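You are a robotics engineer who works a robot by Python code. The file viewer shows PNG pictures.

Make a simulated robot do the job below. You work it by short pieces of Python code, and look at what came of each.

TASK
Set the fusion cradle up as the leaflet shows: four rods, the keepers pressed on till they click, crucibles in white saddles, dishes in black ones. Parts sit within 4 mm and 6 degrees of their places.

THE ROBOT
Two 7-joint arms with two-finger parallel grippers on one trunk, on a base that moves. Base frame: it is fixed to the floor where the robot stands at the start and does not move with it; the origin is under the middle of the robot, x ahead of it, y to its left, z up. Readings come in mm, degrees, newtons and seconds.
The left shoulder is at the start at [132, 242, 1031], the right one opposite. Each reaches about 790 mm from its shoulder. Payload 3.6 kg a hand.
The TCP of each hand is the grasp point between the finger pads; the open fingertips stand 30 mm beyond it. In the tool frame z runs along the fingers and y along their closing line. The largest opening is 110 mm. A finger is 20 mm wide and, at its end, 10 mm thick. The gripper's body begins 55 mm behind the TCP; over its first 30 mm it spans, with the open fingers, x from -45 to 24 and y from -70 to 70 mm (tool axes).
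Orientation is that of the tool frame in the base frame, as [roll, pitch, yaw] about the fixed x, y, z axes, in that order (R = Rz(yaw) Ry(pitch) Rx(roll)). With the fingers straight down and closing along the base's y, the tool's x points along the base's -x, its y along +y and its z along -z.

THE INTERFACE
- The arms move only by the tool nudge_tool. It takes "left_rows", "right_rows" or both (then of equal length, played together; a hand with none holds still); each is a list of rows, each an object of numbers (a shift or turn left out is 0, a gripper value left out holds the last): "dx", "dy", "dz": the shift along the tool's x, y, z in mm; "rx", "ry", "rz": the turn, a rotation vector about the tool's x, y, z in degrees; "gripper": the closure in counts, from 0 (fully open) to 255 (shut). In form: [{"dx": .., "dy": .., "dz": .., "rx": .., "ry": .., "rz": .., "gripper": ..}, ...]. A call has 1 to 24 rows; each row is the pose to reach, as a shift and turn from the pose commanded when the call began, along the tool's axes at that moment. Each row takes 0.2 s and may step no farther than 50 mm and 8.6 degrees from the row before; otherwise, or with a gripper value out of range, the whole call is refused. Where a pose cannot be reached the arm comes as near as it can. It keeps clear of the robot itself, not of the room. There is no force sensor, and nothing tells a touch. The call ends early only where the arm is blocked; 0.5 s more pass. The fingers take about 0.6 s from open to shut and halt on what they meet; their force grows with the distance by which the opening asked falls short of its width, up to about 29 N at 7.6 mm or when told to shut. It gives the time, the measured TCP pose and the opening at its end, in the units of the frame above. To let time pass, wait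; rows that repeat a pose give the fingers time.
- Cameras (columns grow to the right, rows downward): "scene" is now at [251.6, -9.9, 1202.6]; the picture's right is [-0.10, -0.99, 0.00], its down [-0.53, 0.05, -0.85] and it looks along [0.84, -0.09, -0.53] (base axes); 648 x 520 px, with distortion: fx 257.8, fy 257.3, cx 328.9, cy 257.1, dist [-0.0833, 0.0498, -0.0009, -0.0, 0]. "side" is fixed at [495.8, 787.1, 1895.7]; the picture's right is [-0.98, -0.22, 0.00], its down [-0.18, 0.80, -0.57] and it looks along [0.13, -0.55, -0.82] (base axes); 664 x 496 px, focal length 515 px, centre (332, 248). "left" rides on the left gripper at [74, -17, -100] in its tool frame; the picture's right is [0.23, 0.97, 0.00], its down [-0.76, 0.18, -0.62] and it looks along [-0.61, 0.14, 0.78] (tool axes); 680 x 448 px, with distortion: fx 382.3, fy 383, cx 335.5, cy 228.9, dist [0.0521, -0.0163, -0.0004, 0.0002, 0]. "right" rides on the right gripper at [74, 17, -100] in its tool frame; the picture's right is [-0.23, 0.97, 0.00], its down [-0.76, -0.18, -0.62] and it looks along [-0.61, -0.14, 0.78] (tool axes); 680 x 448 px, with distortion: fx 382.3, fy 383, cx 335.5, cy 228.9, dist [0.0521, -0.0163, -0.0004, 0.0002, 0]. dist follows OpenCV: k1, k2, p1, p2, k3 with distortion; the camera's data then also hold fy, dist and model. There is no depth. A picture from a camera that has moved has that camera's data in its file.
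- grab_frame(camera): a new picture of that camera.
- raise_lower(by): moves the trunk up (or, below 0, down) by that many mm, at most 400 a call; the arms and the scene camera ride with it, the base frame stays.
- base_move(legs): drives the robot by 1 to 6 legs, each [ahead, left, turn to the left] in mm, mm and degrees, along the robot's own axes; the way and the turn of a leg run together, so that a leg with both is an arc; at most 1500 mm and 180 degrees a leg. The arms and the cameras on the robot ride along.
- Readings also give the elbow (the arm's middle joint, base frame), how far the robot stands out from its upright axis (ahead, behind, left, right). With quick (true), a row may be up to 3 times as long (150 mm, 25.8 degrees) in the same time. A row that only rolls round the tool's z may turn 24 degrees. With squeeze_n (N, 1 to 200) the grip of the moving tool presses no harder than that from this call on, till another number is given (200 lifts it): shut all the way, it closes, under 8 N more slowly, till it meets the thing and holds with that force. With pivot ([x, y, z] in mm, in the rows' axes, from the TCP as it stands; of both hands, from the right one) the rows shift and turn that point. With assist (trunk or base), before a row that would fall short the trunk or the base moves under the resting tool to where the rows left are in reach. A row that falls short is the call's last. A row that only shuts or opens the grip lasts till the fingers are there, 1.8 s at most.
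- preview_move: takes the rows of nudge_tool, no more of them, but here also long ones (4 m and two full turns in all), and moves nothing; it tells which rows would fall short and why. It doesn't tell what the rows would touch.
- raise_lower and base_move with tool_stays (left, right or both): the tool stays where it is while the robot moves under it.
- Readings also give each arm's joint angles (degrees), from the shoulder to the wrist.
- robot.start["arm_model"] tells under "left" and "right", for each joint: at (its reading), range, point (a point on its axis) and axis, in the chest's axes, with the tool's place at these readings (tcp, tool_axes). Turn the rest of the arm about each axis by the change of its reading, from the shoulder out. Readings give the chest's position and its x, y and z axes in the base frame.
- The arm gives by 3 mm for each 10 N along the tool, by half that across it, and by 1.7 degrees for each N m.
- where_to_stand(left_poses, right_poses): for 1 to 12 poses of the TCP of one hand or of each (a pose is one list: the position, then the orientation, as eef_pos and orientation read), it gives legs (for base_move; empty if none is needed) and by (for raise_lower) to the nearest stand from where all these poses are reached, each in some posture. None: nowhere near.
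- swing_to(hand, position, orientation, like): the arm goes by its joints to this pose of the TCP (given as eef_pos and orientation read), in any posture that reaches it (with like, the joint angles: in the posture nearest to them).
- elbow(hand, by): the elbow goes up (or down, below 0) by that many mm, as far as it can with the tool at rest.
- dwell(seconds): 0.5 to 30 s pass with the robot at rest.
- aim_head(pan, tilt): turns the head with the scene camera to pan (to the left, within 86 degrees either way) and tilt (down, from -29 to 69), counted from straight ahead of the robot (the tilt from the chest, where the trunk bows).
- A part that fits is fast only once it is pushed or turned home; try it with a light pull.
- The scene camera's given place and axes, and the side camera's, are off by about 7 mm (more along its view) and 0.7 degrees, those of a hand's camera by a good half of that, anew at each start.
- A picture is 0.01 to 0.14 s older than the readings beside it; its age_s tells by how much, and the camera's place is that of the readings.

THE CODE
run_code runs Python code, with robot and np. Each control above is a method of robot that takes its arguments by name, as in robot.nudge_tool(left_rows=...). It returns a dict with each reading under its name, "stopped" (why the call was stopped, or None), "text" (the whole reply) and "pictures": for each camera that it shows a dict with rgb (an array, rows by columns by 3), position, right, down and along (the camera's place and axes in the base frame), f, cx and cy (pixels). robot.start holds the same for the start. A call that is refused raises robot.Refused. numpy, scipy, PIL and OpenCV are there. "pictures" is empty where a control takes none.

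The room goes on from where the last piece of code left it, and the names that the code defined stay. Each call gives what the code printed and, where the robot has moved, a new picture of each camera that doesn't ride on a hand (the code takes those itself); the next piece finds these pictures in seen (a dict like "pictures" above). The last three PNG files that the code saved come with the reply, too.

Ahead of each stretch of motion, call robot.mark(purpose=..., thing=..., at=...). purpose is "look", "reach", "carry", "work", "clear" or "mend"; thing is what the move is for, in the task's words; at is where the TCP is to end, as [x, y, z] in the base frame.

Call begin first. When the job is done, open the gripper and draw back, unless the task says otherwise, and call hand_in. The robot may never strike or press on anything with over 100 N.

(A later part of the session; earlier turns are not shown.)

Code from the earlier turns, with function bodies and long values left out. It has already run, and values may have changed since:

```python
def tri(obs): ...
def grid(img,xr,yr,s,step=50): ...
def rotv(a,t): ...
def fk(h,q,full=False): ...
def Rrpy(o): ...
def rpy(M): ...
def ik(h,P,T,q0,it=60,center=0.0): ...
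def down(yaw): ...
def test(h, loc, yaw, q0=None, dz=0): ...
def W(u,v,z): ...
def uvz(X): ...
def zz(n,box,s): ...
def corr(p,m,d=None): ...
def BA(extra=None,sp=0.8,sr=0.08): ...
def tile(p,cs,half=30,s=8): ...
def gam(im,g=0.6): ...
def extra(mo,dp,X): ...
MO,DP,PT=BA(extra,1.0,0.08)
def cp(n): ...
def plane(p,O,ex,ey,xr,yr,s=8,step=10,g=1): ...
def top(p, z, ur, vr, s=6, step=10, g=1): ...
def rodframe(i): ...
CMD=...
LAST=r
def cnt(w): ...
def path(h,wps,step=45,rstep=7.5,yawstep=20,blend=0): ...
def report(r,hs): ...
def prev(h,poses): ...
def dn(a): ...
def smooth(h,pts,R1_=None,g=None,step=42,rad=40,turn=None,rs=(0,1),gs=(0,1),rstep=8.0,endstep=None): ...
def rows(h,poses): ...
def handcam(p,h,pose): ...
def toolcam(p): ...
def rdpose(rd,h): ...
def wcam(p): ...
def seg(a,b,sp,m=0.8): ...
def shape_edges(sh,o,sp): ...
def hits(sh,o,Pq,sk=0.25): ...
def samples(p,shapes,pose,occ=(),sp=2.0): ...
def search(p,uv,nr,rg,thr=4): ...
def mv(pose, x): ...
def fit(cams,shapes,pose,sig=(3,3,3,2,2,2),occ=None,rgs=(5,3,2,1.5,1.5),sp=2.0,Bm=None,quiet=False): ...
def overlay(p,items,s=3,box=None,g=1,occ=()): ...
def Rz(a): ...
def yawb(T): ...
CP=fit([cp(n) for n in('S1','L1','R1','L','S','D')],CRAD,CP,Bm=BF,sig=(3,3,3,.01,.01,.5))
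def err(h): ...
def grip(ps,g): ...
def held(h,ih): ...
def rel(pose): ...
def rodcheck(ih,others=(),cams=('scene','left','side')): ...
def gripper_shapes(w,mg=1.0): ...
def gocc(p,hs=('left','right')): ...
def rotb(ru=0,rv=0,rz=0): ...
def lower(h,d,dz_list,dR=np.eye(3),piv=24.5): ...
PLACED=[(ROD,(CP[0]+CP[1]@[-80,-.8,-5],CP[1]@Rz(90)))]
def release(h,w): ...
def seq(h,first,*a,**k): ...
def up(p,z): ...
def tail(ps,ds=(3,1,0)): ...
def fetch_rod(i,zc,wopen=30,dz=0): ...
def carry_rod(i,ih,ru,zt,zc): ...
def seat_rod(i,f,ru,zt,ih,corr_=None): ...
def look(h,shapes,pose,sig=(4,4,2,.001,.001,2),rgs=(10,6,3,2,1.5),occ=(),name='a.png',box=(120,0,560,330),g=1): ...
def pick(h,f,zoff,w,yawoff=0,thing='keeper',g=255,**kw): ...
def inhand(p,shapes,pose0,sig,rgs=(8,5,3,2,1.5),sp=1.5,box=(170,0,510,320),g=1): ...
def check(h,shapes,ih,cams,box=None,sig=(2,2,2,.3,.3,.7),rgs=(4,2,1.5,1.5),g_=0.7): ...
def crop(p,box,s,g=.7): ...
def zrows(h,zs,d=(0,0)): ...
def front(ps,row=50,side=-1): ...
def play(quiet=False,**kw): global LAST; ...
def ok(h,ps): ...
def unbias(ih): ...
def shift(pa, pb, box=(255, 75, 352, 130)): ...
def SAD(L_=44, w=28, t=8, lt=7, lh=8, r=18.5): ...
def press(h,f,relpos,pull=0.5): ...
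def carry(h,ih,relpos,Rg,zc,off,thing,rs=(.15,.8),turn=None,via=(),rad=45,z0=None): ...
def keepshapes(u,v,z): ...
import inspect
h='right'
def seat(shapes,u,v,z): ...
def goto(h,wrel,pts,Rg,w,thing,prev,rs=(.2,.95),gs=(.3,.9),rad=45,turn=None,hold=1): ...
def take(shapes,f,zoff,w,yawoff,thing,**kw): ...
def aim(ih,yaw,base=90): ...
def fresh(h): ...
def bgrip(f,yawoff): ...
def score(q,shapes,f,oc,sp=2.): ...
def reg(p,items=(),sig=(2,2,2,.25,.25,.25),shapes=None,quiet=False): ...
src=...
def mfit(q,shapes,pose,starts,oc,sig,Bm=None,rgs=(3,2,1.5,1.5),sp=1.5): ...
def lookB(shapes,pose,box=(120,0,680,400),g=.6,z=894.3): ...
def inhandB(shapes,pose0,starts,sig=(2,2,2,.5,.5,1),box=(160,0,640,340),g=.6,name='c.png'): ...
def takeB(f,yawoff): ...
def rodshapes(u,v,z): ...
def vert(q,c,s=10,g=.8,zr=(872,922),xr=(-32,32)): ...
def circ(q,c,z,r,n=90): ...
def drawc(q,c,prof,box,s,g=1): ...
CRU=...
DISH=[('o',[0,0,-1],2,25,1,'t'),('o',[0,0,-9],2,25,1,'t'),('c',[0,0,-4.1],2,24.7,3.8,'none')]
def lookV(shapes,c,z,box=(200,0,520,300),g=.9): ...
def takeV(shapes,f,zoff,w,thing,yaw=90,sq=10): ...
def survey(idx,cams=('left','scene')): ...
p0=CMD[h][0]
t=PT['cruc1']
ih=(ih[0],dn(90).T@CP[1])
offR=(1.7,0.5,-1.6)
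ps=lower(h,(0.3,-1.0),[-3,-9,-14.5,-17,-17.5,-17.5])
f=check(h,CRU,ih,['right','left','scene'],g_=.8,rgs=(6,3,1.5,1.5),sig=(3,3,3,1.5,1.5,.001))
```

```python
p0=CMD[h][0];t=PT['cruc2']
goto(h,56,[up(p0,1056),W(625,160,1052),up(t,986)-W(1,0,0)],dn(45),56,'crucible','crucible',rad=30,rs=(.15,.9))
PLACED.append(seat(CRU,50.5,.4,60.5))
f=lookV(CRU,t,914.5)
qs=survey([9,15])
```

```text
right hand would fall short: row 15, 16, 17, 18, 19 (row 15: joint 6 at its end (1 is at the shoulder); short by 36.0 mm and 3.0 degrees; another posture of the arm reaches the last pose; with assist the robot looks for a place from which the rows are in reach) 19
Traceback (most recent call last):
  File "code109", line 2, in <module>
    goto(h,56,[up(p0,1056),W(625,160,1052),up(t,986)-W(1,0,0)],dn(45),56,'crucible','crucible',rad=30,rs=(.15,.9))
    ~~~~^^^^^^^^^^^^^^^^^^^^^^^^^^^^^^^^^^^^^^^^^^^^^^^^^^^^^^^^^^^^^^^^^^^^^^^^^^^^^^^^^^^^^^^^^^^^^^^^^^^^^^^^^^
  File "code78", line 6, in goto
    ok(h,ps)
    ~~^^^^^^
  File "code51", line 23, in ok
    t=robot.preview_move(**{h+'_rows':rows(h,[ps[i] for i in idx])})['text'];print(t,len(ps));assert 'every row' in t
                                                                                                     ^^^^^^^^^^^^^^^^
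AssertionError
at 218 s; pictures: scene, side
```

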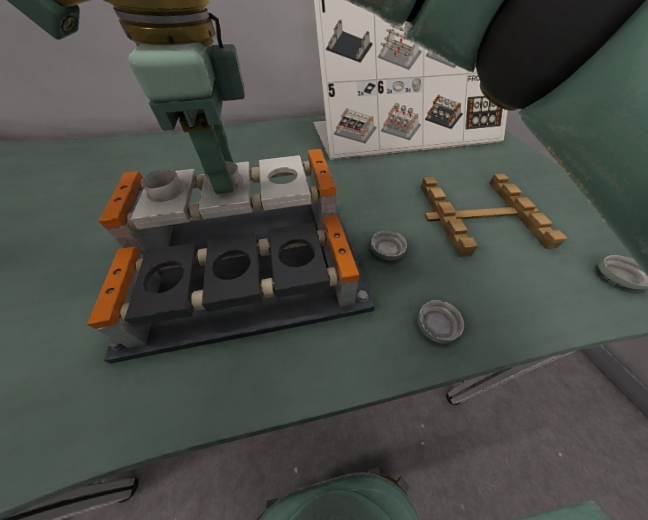

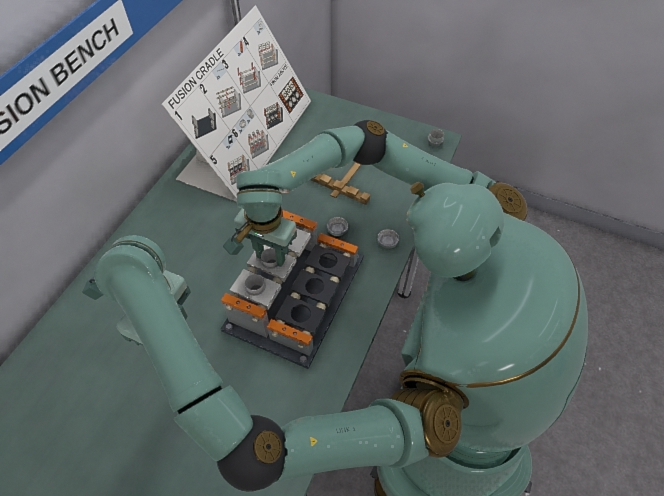

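```python
p0,R0=CMD[h];t=PT['cruc2']
def pv(ps):
    idx=np.unique(np.linspace(0,len(ps)-1,min(24,len(ps))).round().astype(int))
    return robot.preview_move(**{h+'_rows':rows(h,[ps[i] for i in idx])})['text'][:170]
print([ (j['range']) for j in robot.start['arm_model']['right']['joints']] if 'joints' in robot.start['arm_model']['right'] else robot.start['arm_model']['right'])
for yaw in(0,45,90):
  for name,pts in dict(a=[up(p0,1056),W(640,200,1045),up(t,972)],b=[up(p0,1056),W(660,215,1045),W(620,-30,985),up(t,972)],c=[up(p0,1056),W(700,200,1045),W(680,-170,985),up(t,972)]).items():
    ps=smooth(h,pts+[up(t,935)],dn(yaw),rs=(.15,.8),rad=40)
    print(yaw,name,pv(ps))
```

```text
{'at': [167.91, 35.9, -82.77, 99.59, -97.14, 157.21, -165.37], 'range': [[-66.0, 170.0], [-23.0, 147.0], [-147.0, 147.0], [2.0, 144.0], [-164.0, 164.0], [-164.0, 164.0], [-172.0, 172.0]], 'point': [[19.3, -173.7, 0.1], [19.3, -241.7, 0.1], [35.2, -296.6, 74.3], [72.1, -401.2, 264.6], [74.2, -332.2, 332.2], [68.4, -157.9, 421.3], [85.6, -157.9, 369.1]], 'axis': [[0.0, -1.0, 0.0], [0.9779, 0.0, -0.2089], [0.1692, -0.5864, 0.7921], [-0.9856, -0.102, 0.1351], [-0.0297, 0.89, 0.455], [-0.0519, 0.838, -0.5432], [0.3125, 0.0004, -0.9499]], 'slides': [False, False, False, False, False, False, False], 'tcp': [127.8, -157.8, 240.8], 'tool_axes': [[-0.9499, -0.0005, -0.3125], [-0.0006, 1.0, 0.0003], [0.3125, 0.0004, -0.9499]]}
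0 a every row is in reach
0 b every row is in reach
0 c every row is in reach
45 a every row is in reach
45 b every row is in reach
45 c every row is in reach
90 a every row is in reach
90 b every row is in reach
90 c every row is in reach
at 218 s; pictures: scene, side
```

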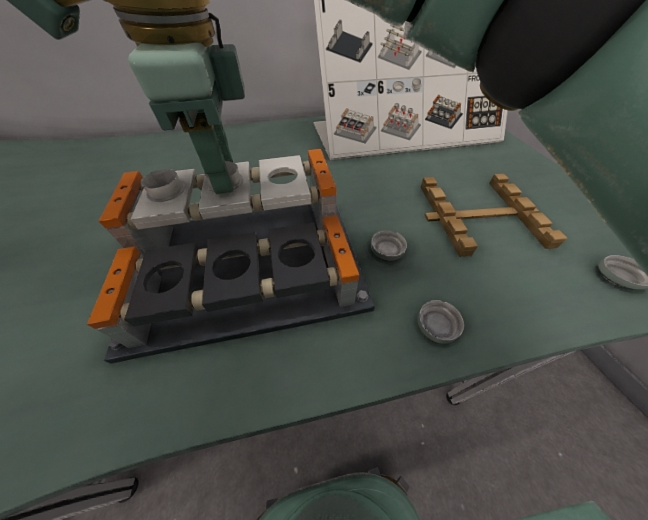

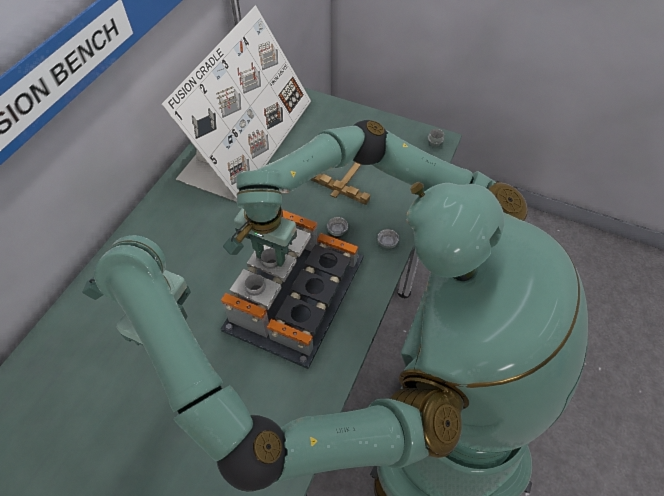

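```python
goto(h,56,[up(p0,1056),W(660,215,1045),W(610,-30,985),up(t,968)-W(1,0,0)],dn(45),56,'crucible','crucible',rad=40,rs=(.15,.85))
PLACED.append(seat(CRU,50.5,.4,60.5))
f=lookV(CRU,t,914.5)
qs=survey([9,15])
```

```text
every row is in reach 19
opened to 56.2
right uvz [ 505.46 -206.34  967.5 ] err [-0.81  0.55 -0.5 ] rot err [-0.21 -0.07  0.  ] w 56.2 q [109, 106, -66, 112, -140, 147, -96] elb [ 239. -213. 1044.]
t 223.3 stopped None chest [338.6, 275.5, 1038.6]
 scores [0.75 0.74 0.74 0.74 0.24]
 seen at [ 505.84 -208.05  914.48]  from tcp [  0.38  -1.71 -53.02]
9 [50.1  0.  42.9] -> [49.96  0.02 42.73] yaw -0.43 lean [0.08 0.5 ]
15 [50.5  0.4 60.5] -> [50.92  0.64 60.94] yaw 0.00 lean [ 0.04 -0.51]
at 223 s; pictures: scene, side, a.png
```

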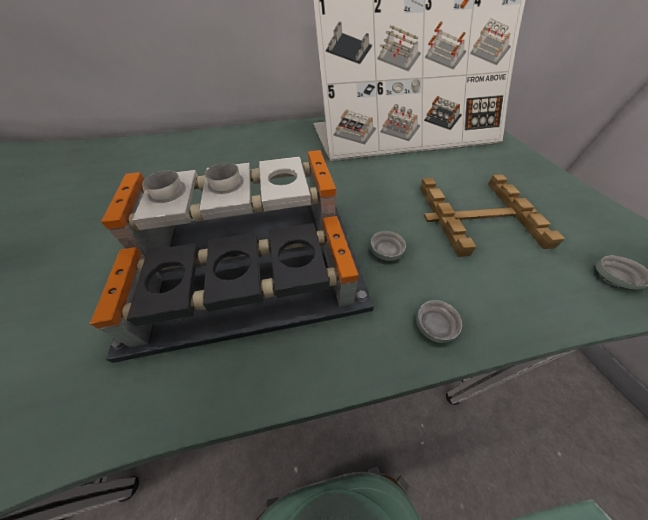

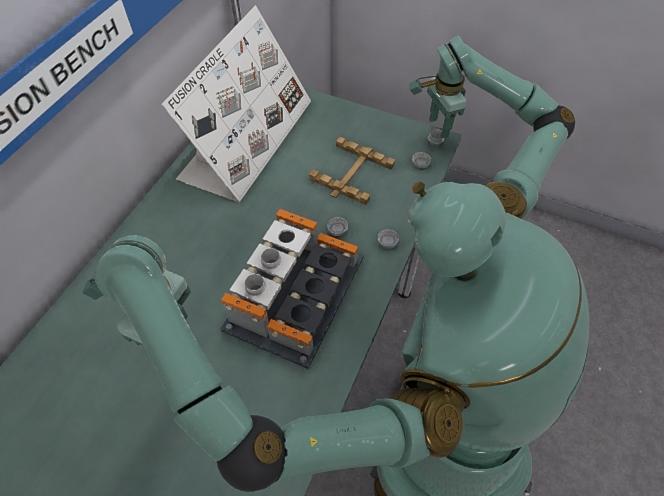

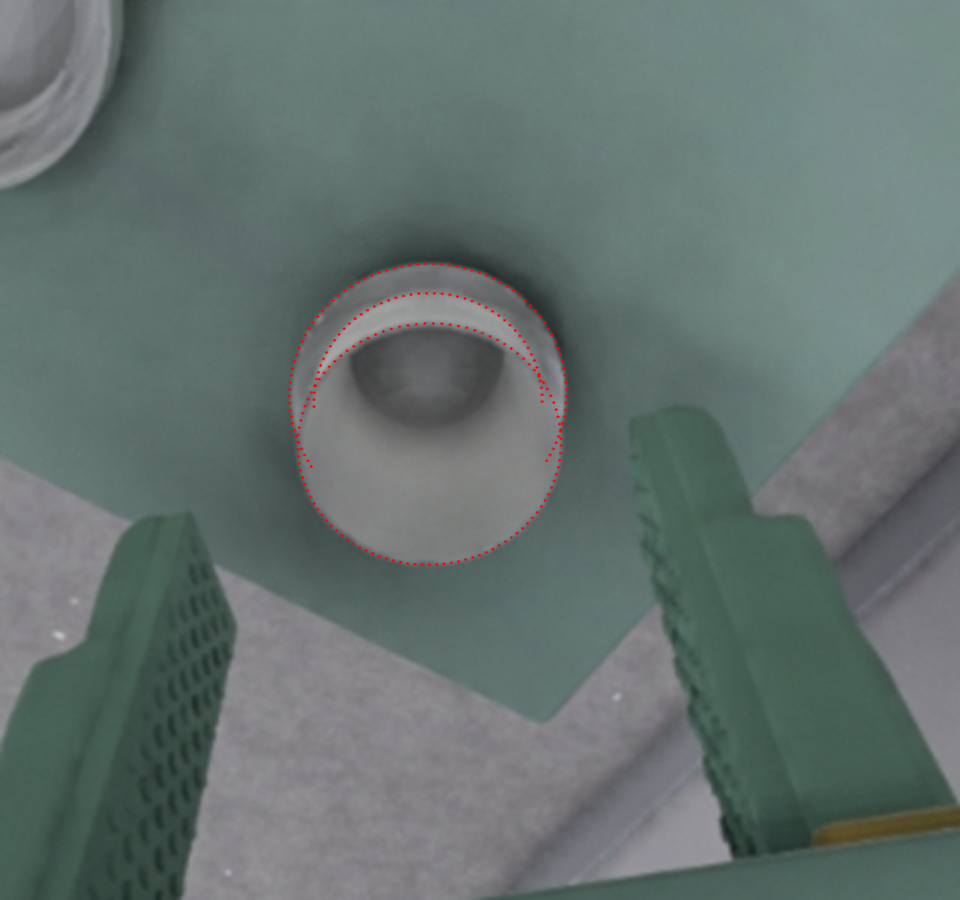

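```python
ih=takeV(CRU,f,19.5,56,'crucible',yaw=45)
assert 36<LAST['right_width']<40 and abs(ih[0][0])<4
ih=(ih[0],dn(90).T@CP[1])
offR=(1.8,1.0,-1.2)
carry(h,ih,(50.4,-69.1,77),dn(90),1064,offR,'crucible',rad=35,z0=975,via=[W(605,-30,995),W(668,170,1064)])
f=check(h,CRU,ih,['right','scene'],g_=.8,rgs=(6,3,1.5,1.5),sig=(3,3,3,1.5,1.5,.001))
```

```text
right uvz [ 506.2  -208.04  933.9 ] err [ 0.52 -0.57 -1.62] rot err [-0.21  0.07 -0.04] w 38.1 q [109, 108, -73, 114, -134, 135, -89] elb [ 231. -214. 1039.]
t 226.0 stopped None chest [340.4, 273.8, 1037.1]
 scores [0.74 0.73 0.73 0.73 0.73]
 in hand [-0.5  -0.33 19.47] [-0.23 -0.26  0.  ]
every row is in reach 19
right uvz [ 697.01  304.49 1032.9 ] err [ 0.39 -0.28 -2.9 ] rot err [-0.  -0.2 -0.4] w 38.1 q [127, 13, -79, 83, -124, 135, -67] elb [ 593.   49. 1137.]
t 230.1 stopped None chest [340.6, 275.3, 1034.1]
 reg right score 0.61 shift [-0.45 -2.2  -0.99]
readings [ 49.05 -70.38  75.3 ] yaw -0.40 up leans [-0.2  0. ]
 fit dx [ 0.56  2.26  1.2  -0.08  0.16 -0.  ] sd [0.13 0.22 0.44 0.45 0.67 0.  ] n 202 med 0.18
['right'] [ 49.61 -68.12  76.49] yaw -0.40 up leans [-0.04  0.08]
 fit dx [0.6  2.3  1.32 0.12 0.36 0.  ] sd [0.12 0.16 0.3  0.42 0.64 0.  ] n 351 med 0.23
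['right', 'scene'] [ 49.65 -68.08  76.62] yaw -0.40 up leans [ 0.16 -0.12]
at 230 s; pictures: scene, side, c.png, a.png, b.png
```

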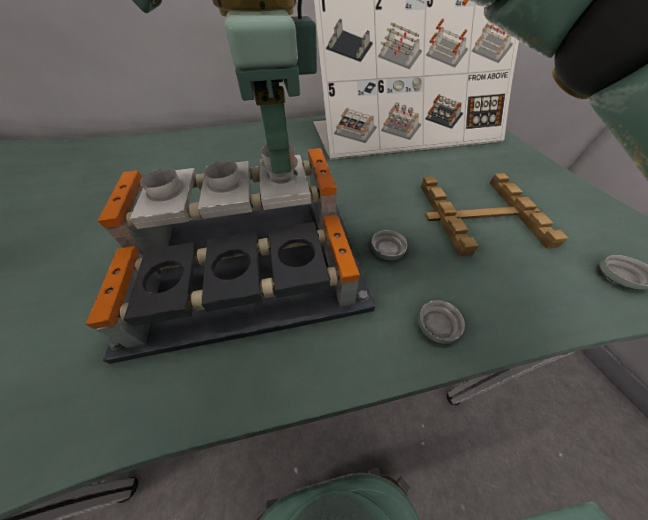

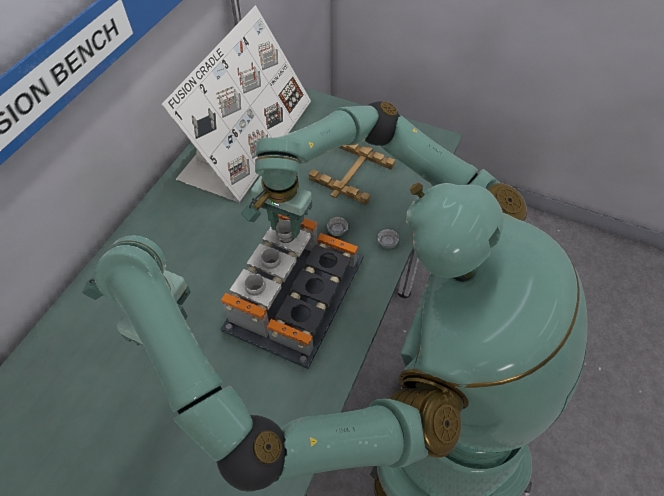

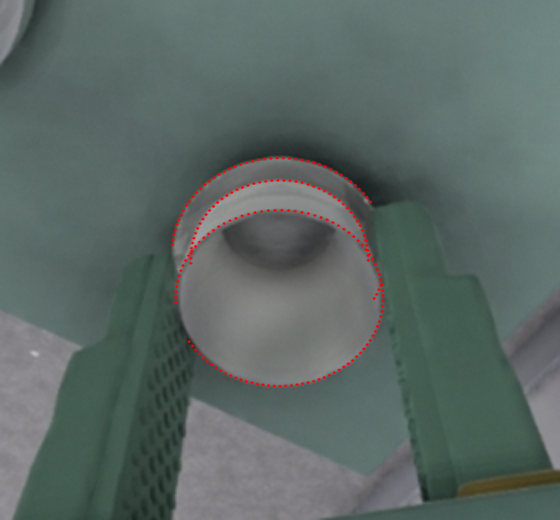

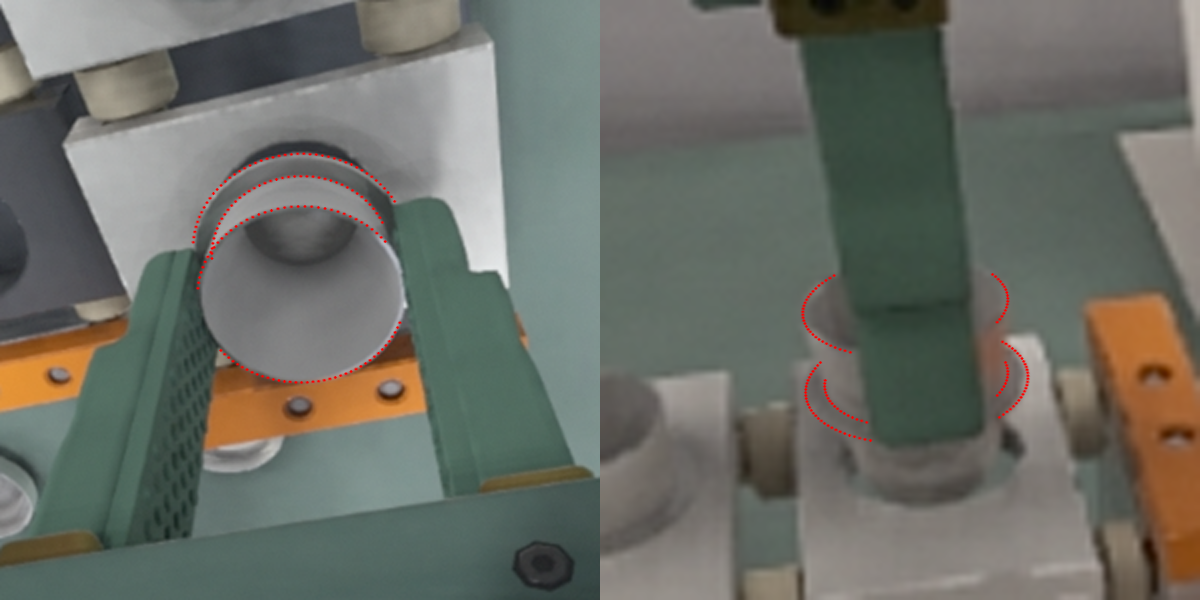

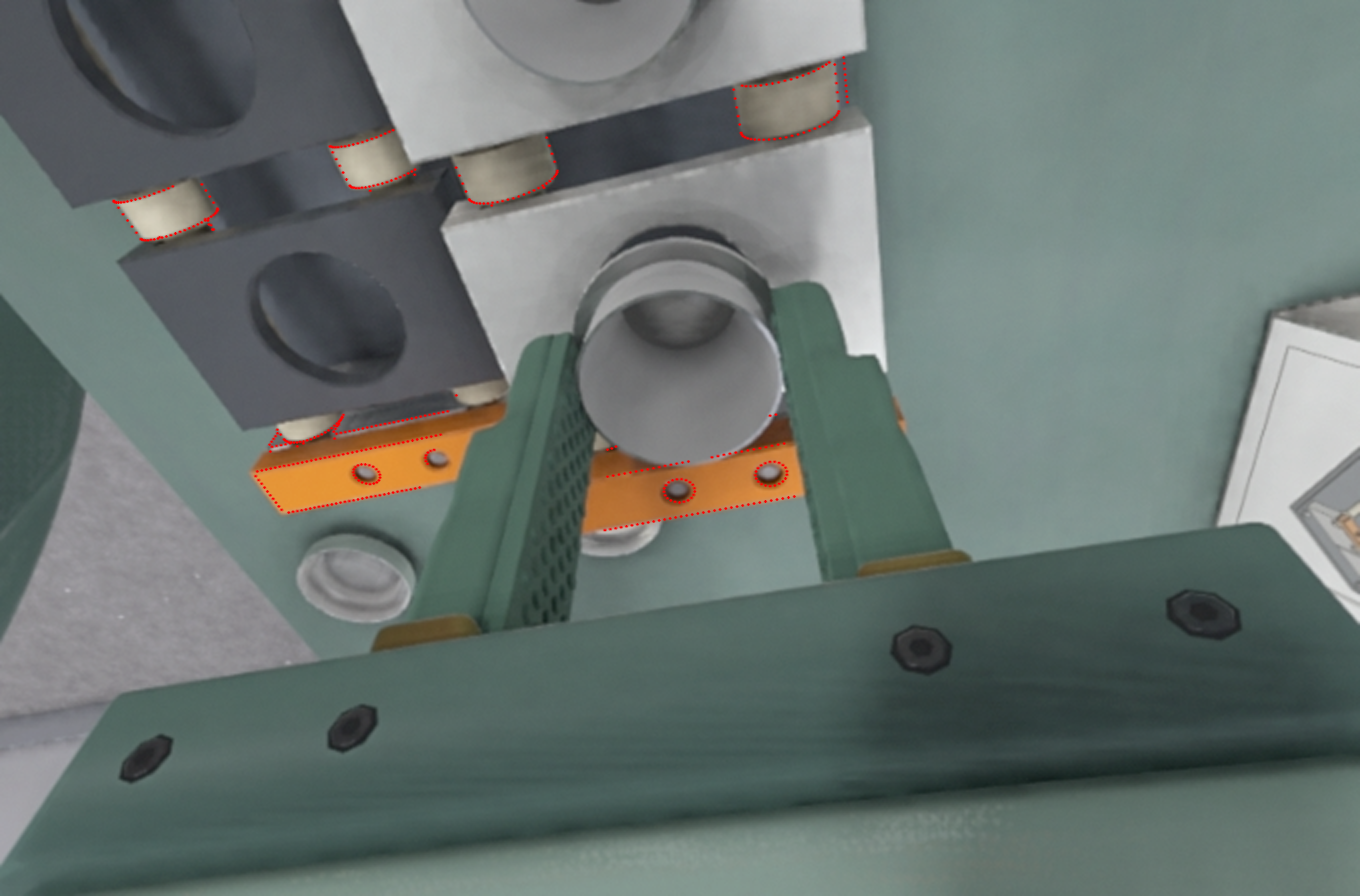

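```python
ps=lower(h,(0.3,-0.7),[-3,-8.5,-13.5,-15.6,-16.1,-16.1])
robot.mark(purpose='carry',thing='crucible',at=list(ps[-1][0]))
play(right=ps)
f=check(h,CRU,ih,['right','scene'],g_=.8,rgs=(6,3,1.5,1.5),sig=(3,3,3,1.5,1.5,.001))
```

```text
right uvz [ 695.84  302.63 1018.8 ] err [-1.08 -1.44 -0.9 ] rot err [-0.  -0.2 -0.4] w 38.1 q [125, 14, -79, 85, -124, 134, -65] elb [ 594.   45. 1123.]
t 231.4 stopped None chest [340.6, 275.3, 1034.1]
 reg right score 0.57 shift [-1.6  -3.02 -0.6 ]
readings [ 47.88 -72.23  61.2 ] yaw -0.40 up leans [-0.2  0. ]
 fit dx [ 0.52  1.54 -0.92 -0.83  0.02 -0.  ] sd [0.37 0.5  0.8  1.18 1.3  0.  ] n 124 med 0.66
['right'] [ 48.41 -70.69  60.28] yaw -0.40 up leans [-0.18  0.83]
 fit dx [-0.59 -0.25 -0.35  0.39  0.86  0.  ] sd [0.36 0.45 0.7  1.12 1.23 0.  ] n 177 med 0.52
['right', 'scene'] [ 47.29 -72.48  60.85] yaw -0.40 up leans [ 0.66 -0.39]
at 231 s; pictures: scene, side, a.png, b.png
```

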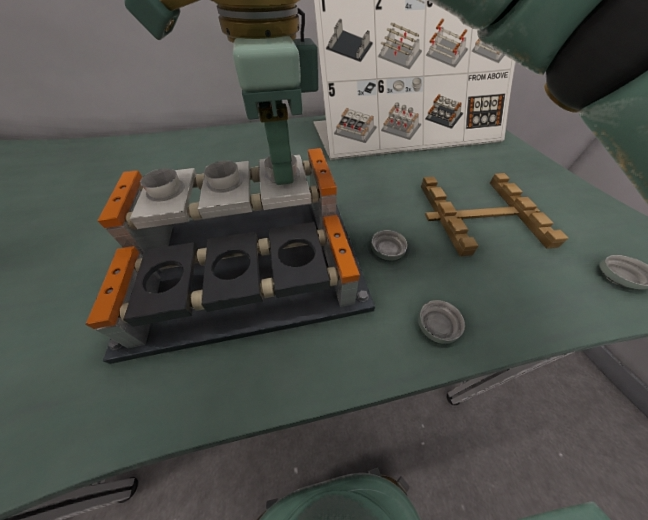

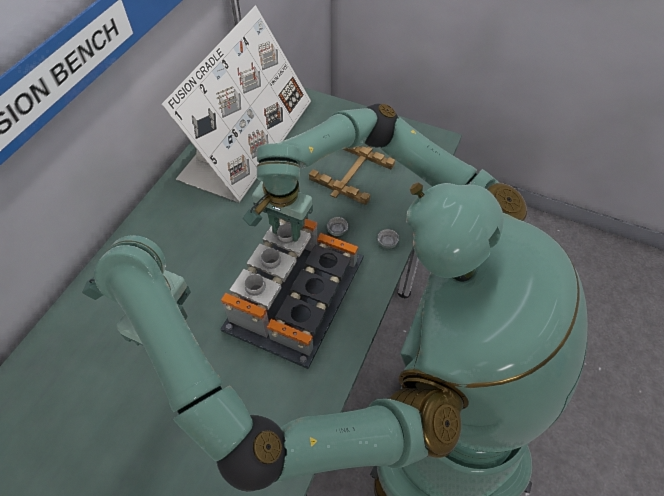

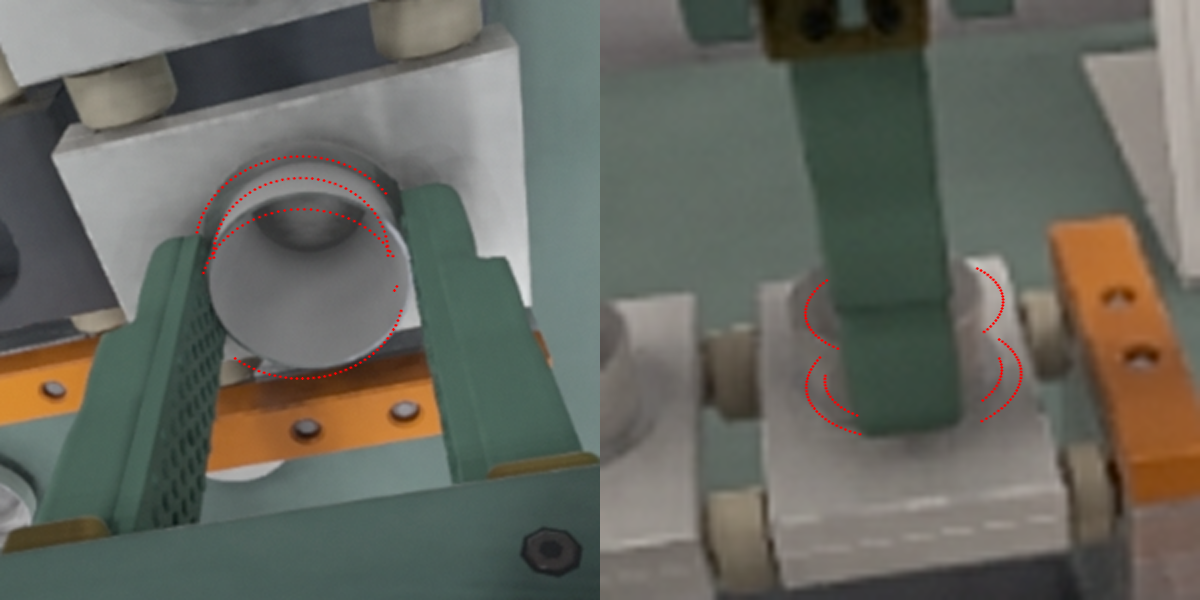

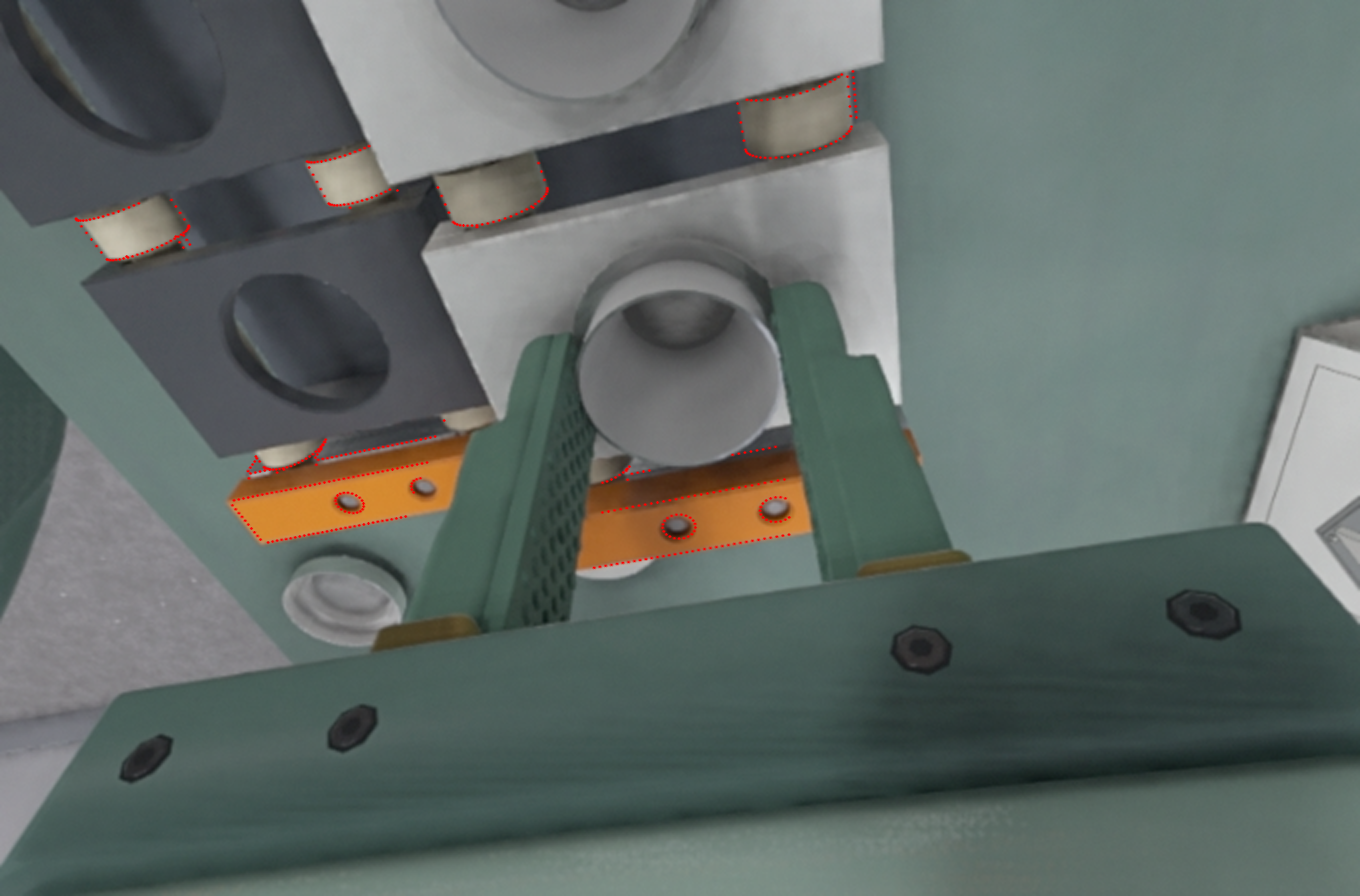

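```python
src2=src.replace("    oc=[gocc(p)+[(CRAD,CP)]","    q0=wcam(ps[0]);dR=Rc(qs[0])@Rc(q0).T;g=(qs[0]['position']+dR@(g[0]-q0['position']),dR@g[1])\n    oc=[gocc(p)+[(CRAD,CP)]").replace("'readings'","'in-hand pose, camera registered'")
exec(src2)
f=check(h,CRU,ih,['right','scene'],g_=.8,rgs=(3,2,1.5,1.5),sig=(3,3,3,1.5,1.5,.001))
assert abs(rel(f)[2]-61)<1.5 and abs(rel(f)[1]+69.1)<1.5 and abs(rel(f)[0]-50.3)<1.5
p0=CMD[h][0];t=PT['dish3']
goto(h,56,[up(p0,1056),up(t,1046)+W(8,14,0),up(t,962)-W(1,0,0)],dn(45),64,'dish','crucible',rad=35,rs=(.15,.85))
PLACED.append(seat(CRU,50,-69.1,60.7))
f=lookV(DISH,t,892.6)
qs=survey([10,16],('scene',))
```

```text
reg right score 0.58 shift [-1.62 -3.09 -0.74]
in-hand pose, camera registered [ 49.53 -69.25  61.79] yaw -0.41 up leans [-0.15 -0.09]
 fit dx [-0.02 -0.19 -0.17 -0.73 -0.14 -0.  ] sd [0.17 0.31 0.59 0.57 0.78 0.  ] n 179 med 0.32
['right'] [ 49.52 -69.44  61.62] yaw -0.41 up leans [-0.29  0.64]
 fit dx [ 0.02 -0.04  0.11 -0.43  0.17 -0.  ] sd [0.15 0.18 0.33 0.47 0.73 0.  ] n 318 med 0.29
['right', 'scene'] [ 49.56 -69.29  61.89] yaw -0.41 up leans [0.02 0.35]
every row is in reach 11
opened to 56.1
right uvz [633.57 171.24 959.2 ] err [ 0.95 -1.33 -2.8 ] rot err [-0.07 -0.21 -0.1 ] w 65.1 q [112, 41, -71, 117, -130, 137, -18] elb [ 553.  -93. 1057.]
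t 234.4 stopped None chest [339.4, 275.1, 1037.2]
 scores [0.73 0.72 0.72 0.72 0.37]
 seen at [631.98 171.06 893.59]  from tcp [ -1.59  -0.18 -65.61]
10 [ 50.4 -69.1  42.9] -> [ 51.11 -69.07  42.36] yaw -0.35 lean [-0.28 -0.06]
16 [ 50.  -69.1  60.7] -> [ 50.5  -68.98  60.81] yaw 0.00 lean [-0.27  0.16]
at 234 s; pictures: scene, side, b.png, a.png
```

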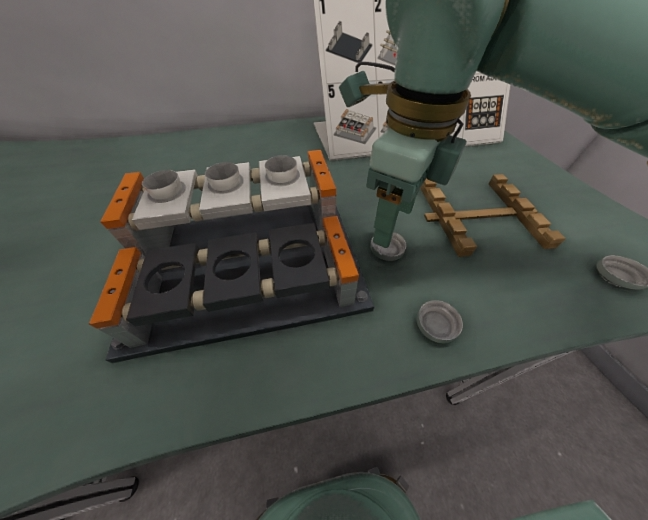

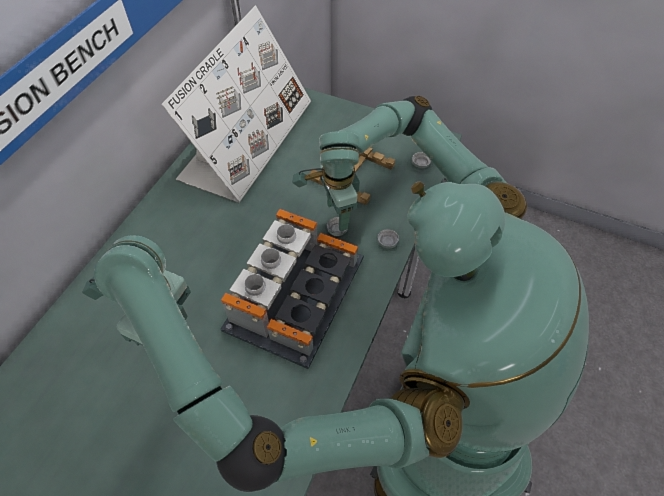

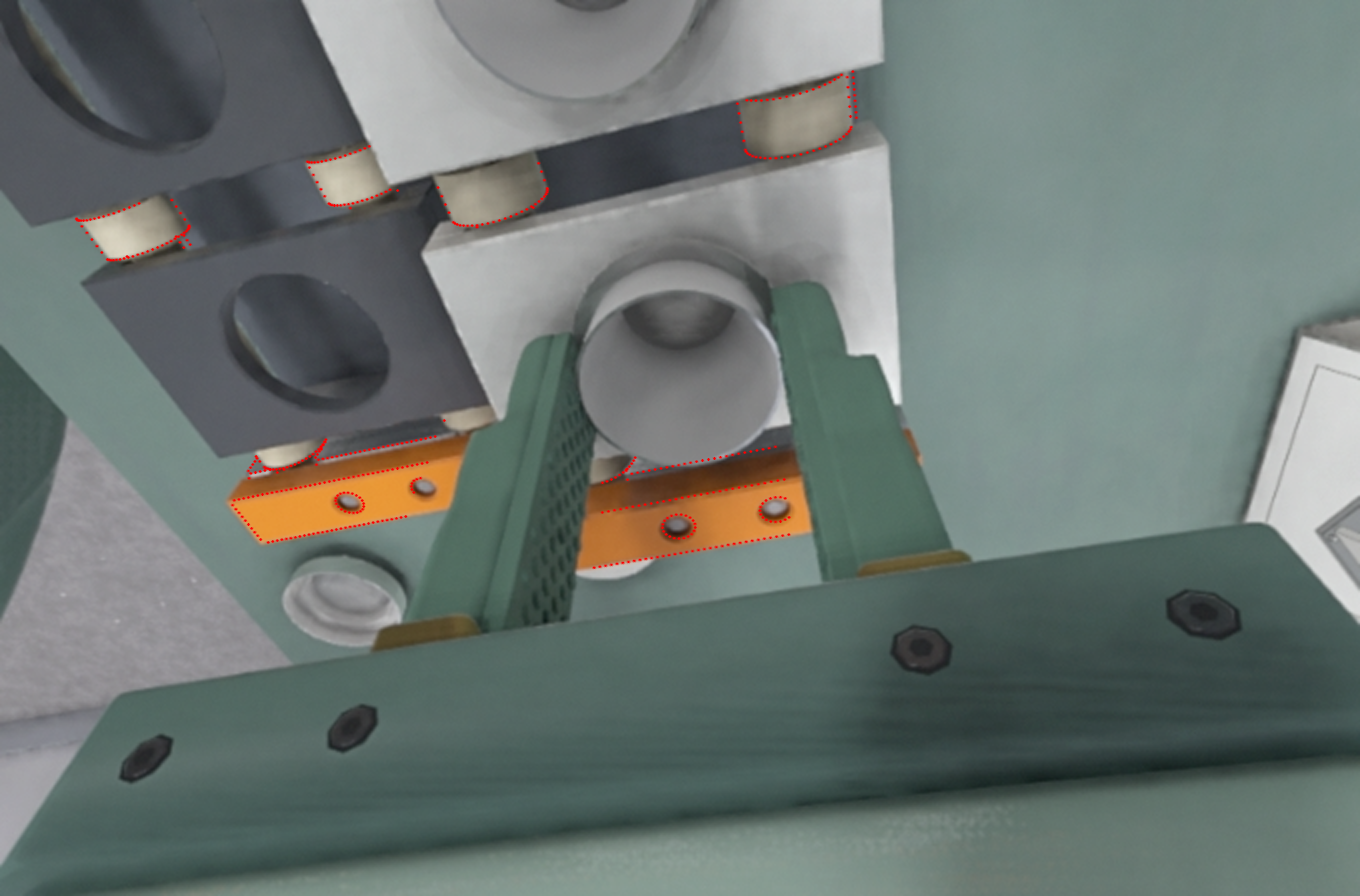

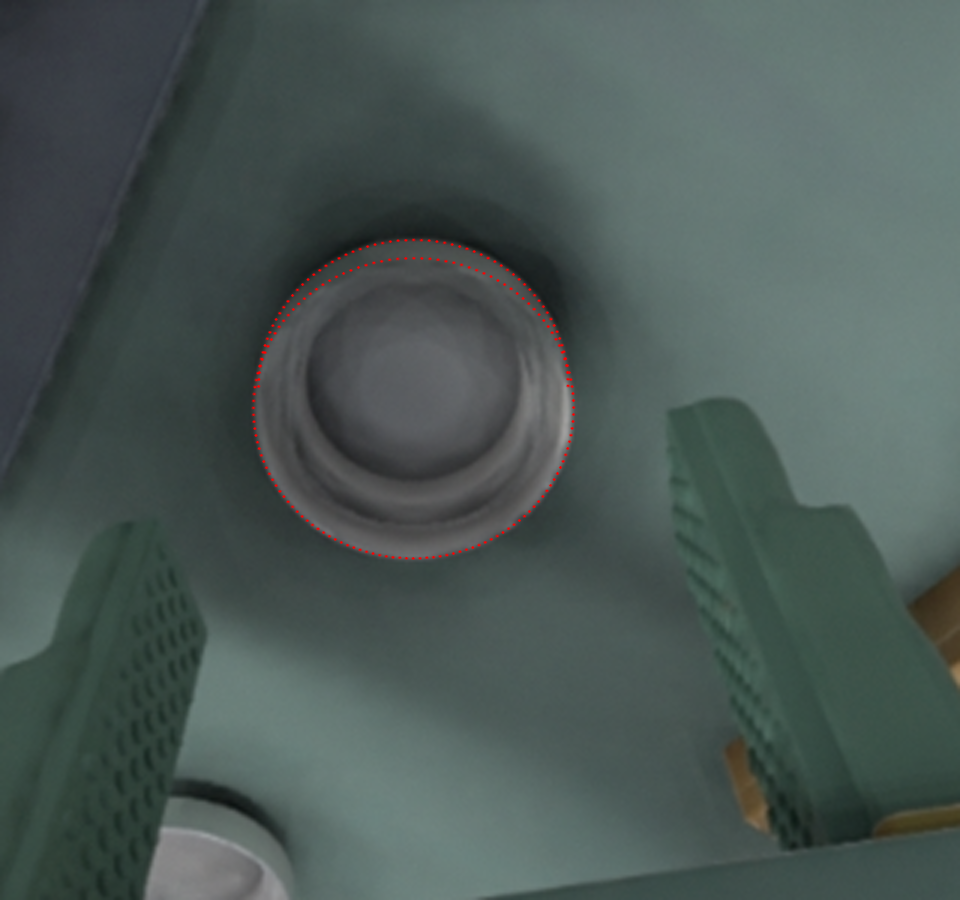

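```python
ih=takeV(DISH,f,23.2,64,'dish',yaw=45)
```

```text
right uvz [632.12 172.89 918.7 ] err [ 0.94  0.59 -0.44] rot err [-0.21 -0.07 -0.22] w 48.4 q [106, 42, -72, 120, -132, 133, -15] elb [ 552.  -97. 1030.]
t 237.5 stopped None chest [339.5, 275.0, 1037.2]
 scores [0.67 0.66 0.66 0.66 0.65]
 in hand [-0.44 -0.17 24.09] [ 0.32 -0.25  0.  ]
at 238 s; pictures: scene, side, c.png
```

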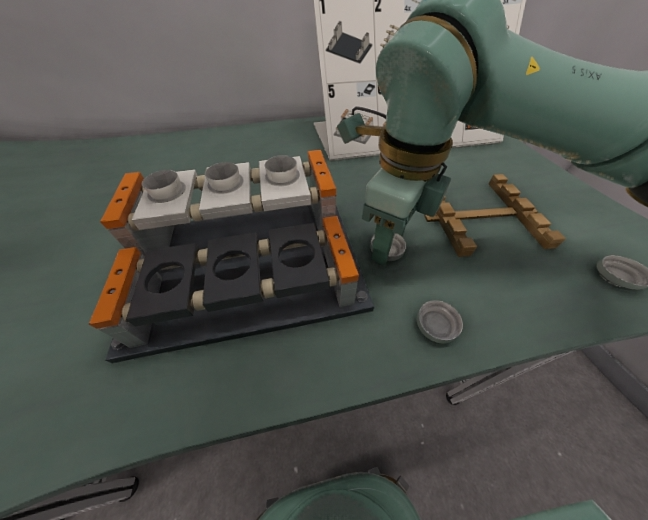

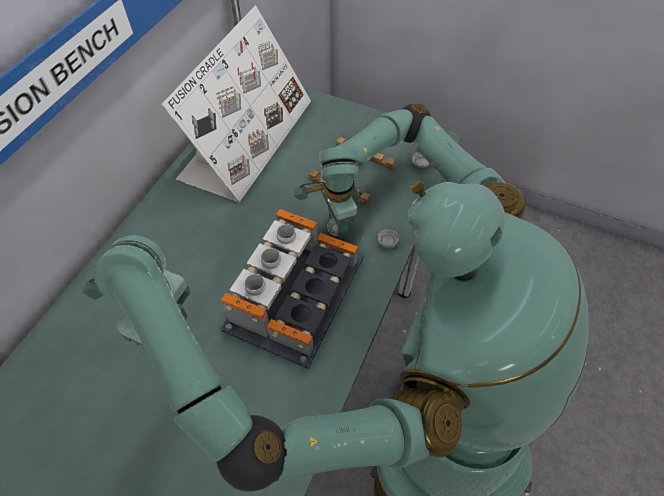

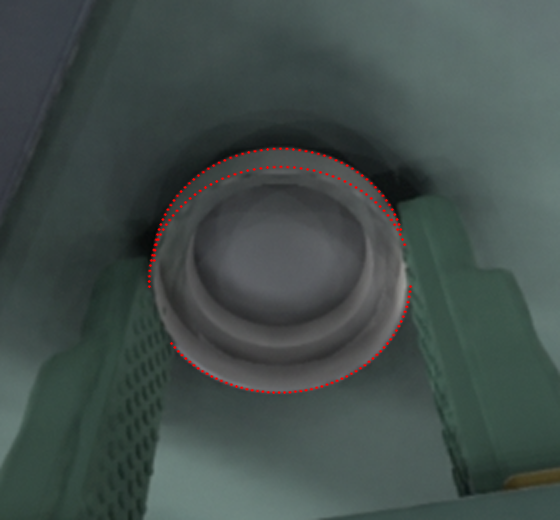

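```python
ih=(ih[0],dn(90).T@CP[1])
offR=(1.5,1.0,-1.0)
carry(h,ih,(-50.8,71.3,27),dn(90),1022,offR,'dish',rad=30,z0=1010,via=[W(597,240,1022)],rs=(.15,.7))
f=check(h,DISH,ih,['right','left','scene'],g_=.8,rgs=(3,2,1.5,1.5),sig=(3,3,3,1.5,1.5,.001))
```

```text
every row is in reach 15
right uvz [596.16 445.44 987.4 ] err [ 0.69  0.39 -2.81] rot err [ 0. -0. -0.] w 48.4 q [121, -8, -76, 85, -124, 129, -41] elb [ 597.  165. 1108.]
t 240.6 stopped None chest [338.7, 276.0, 1037.7]
 reg right score 0.58 shift [-0.89 -1.43  0.43]
in-hand pose, camera registered [-50.59  72.23  24.72] yaw -0.09 up leans [0.05 0.07]
 fit dx [ 0.07  0.03  0.35  0.49  0.08 -0.  ] sd [0.17 0.29 0.66 0.93 0.82 0.  ] n 180 med 0.32
['right'] [-50.51  72.26  25.07] yaw -0.09 up leans [ 0.13 -0.42]
 fit dx [-0.07 -0.29 -0.23  0.21 -0.16 -0.  ] sd [0.14 0.17 0.31 0.65 0.68 0.  ] n 429 med 0.43
['right', 'left', 'scene'] [-50.66  71.94  24.5 ] yaw -0.09 up leans [-0.11 -0.14]
at 241 s; pictures: scene, side, a.png, b.png
```

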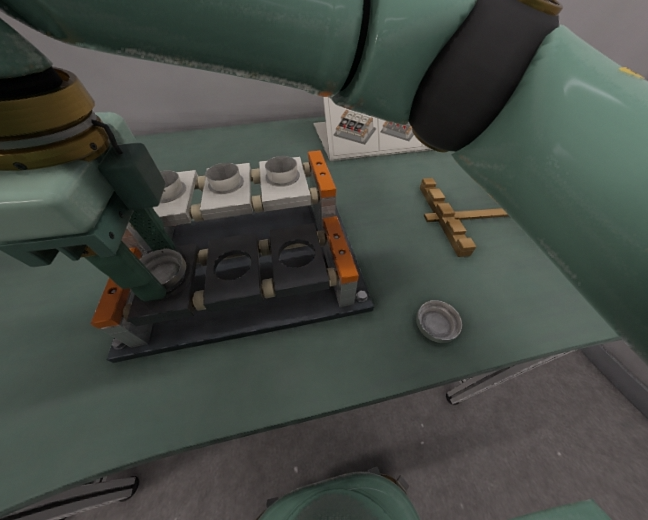

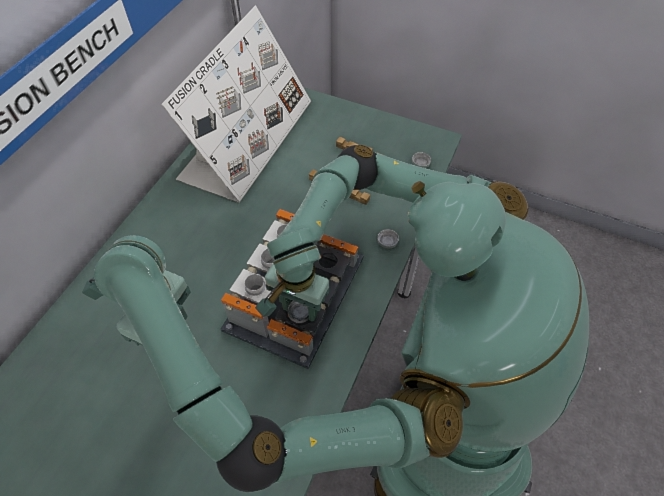

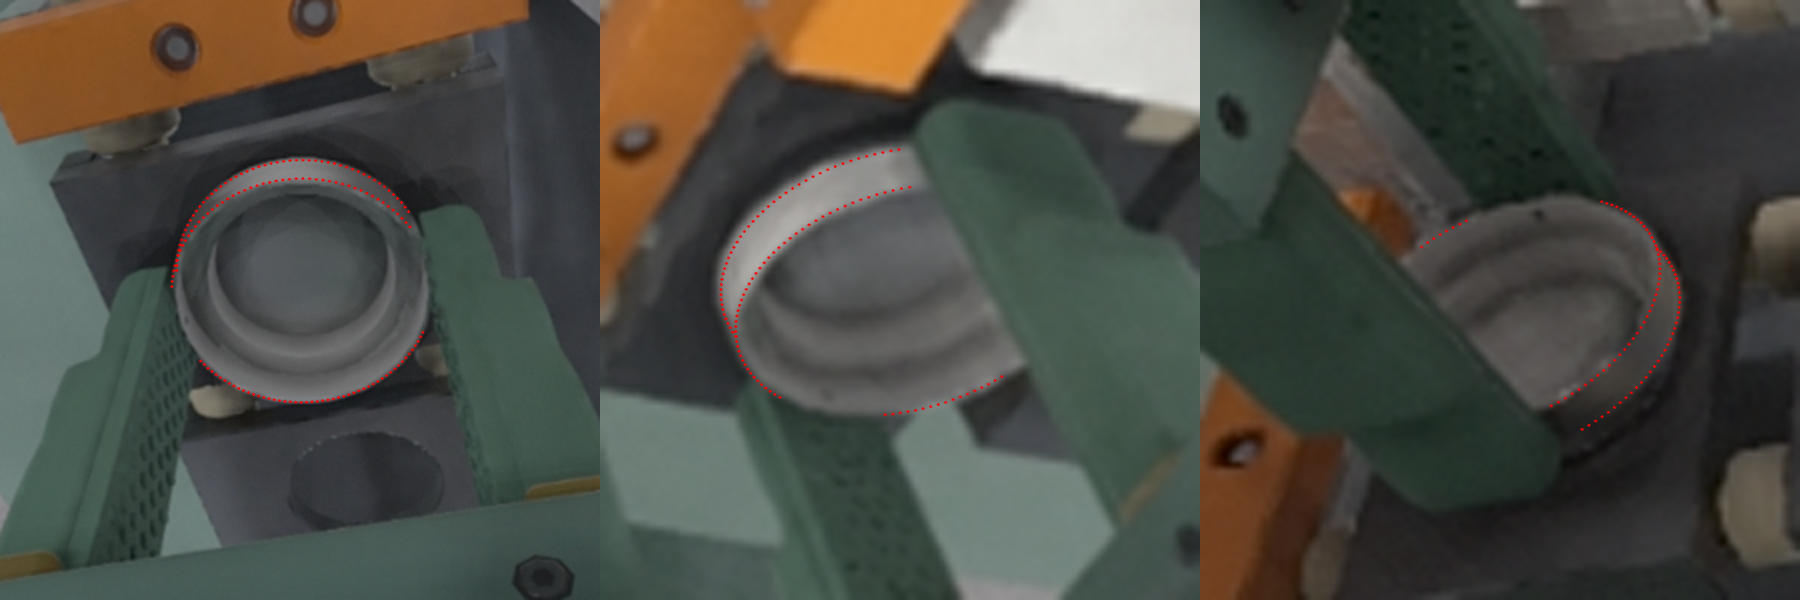

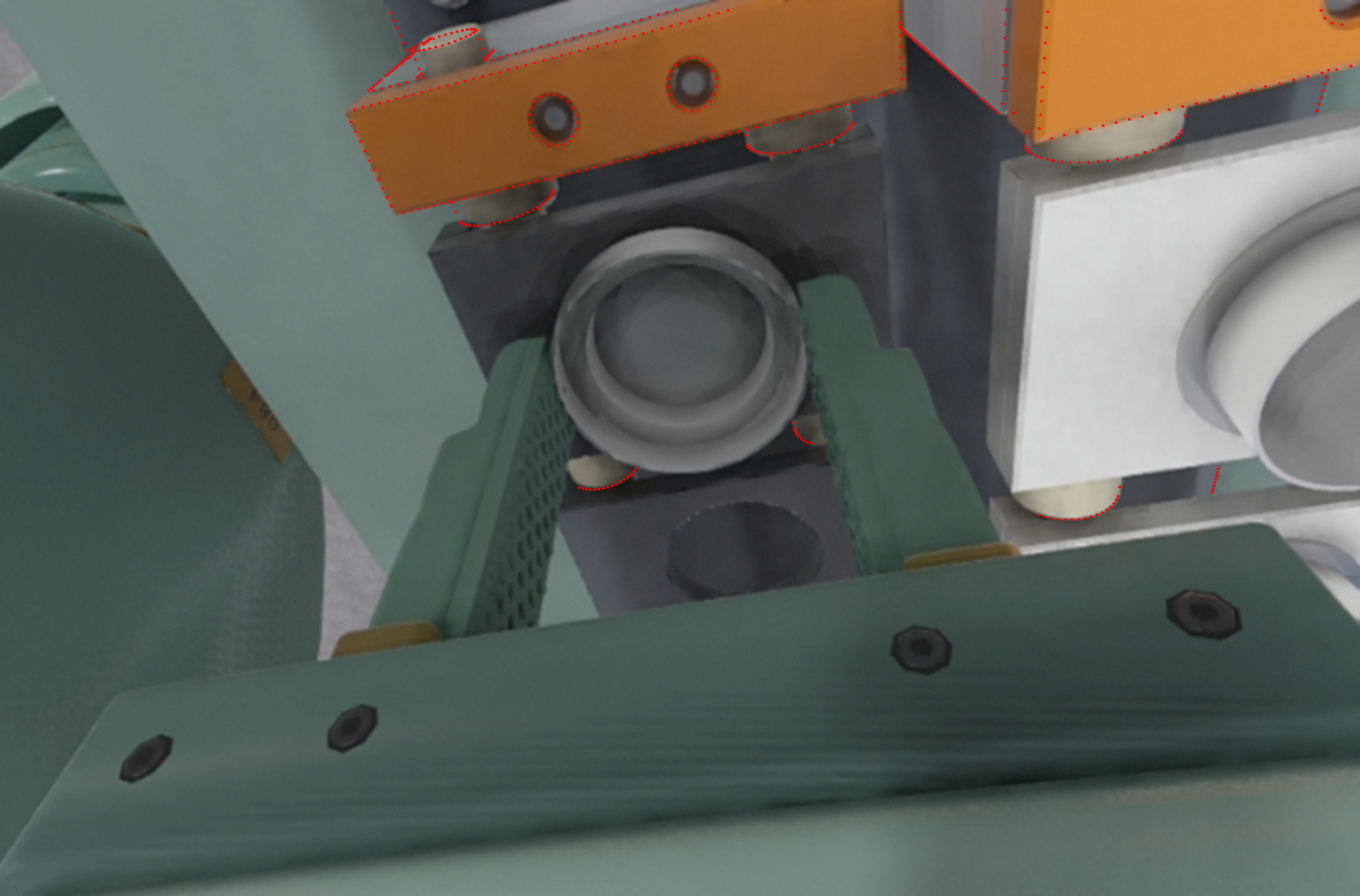

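```python
ps=lower(h,(0,-0.2),[-2.5,-6,-8,-8.4,-8.4])
robot.mark(purpose='carry',thing='dish',at=list(ps[-1][0]))
play(right=ps)
f=check(h,DISH,ih,['right','left','scene'],g_=.8,rgs=(3,2,1.5,1.5),sig=(3,3,3,1.5,1.5,.001))
```

```text
right uvz [596.05 443.89 979.4 ] err [ 0.58 -0.96 -2.41] rot err [ 0.   0.1 -0. ] w 48.4 q [120, -8, -77, 85, -125, 128, -40] elb [ 594.  164. 1102.]
t 241.7 stopped None chest [338.7, 276.0, 1037.7]
 reg right score 0.62 shift [-1.4  -2.04 -0.05]
in-hand pose, camera registered [-50.2   71.27  17.33] yaw -0.10 up leans [0.21 0.01]
 fit dx [-0.09 -0.21 -0.18 -0.11 -0.03  0.  ] sd [0.2  0.38 0.75 0.96 0.76 0.  ] n 154 med 0.27
['right'] [-50.29  71.06  17.15] yaw -0.10 up leans [0.18 0.12]
 fit dx [-0.07 -0.21 -0.18 -0.12 -0.03  0.  ] sd [0.15 0.15 0.29 0.63 0.65 0.  ] n 395 med 0.30
['right', 'left', 'scene'] [-50.27  71.06  17.15] yaw -0.10 up leans [0.18 0.13]
at 242 s; pictures: scene, side, a.png, b.png
```

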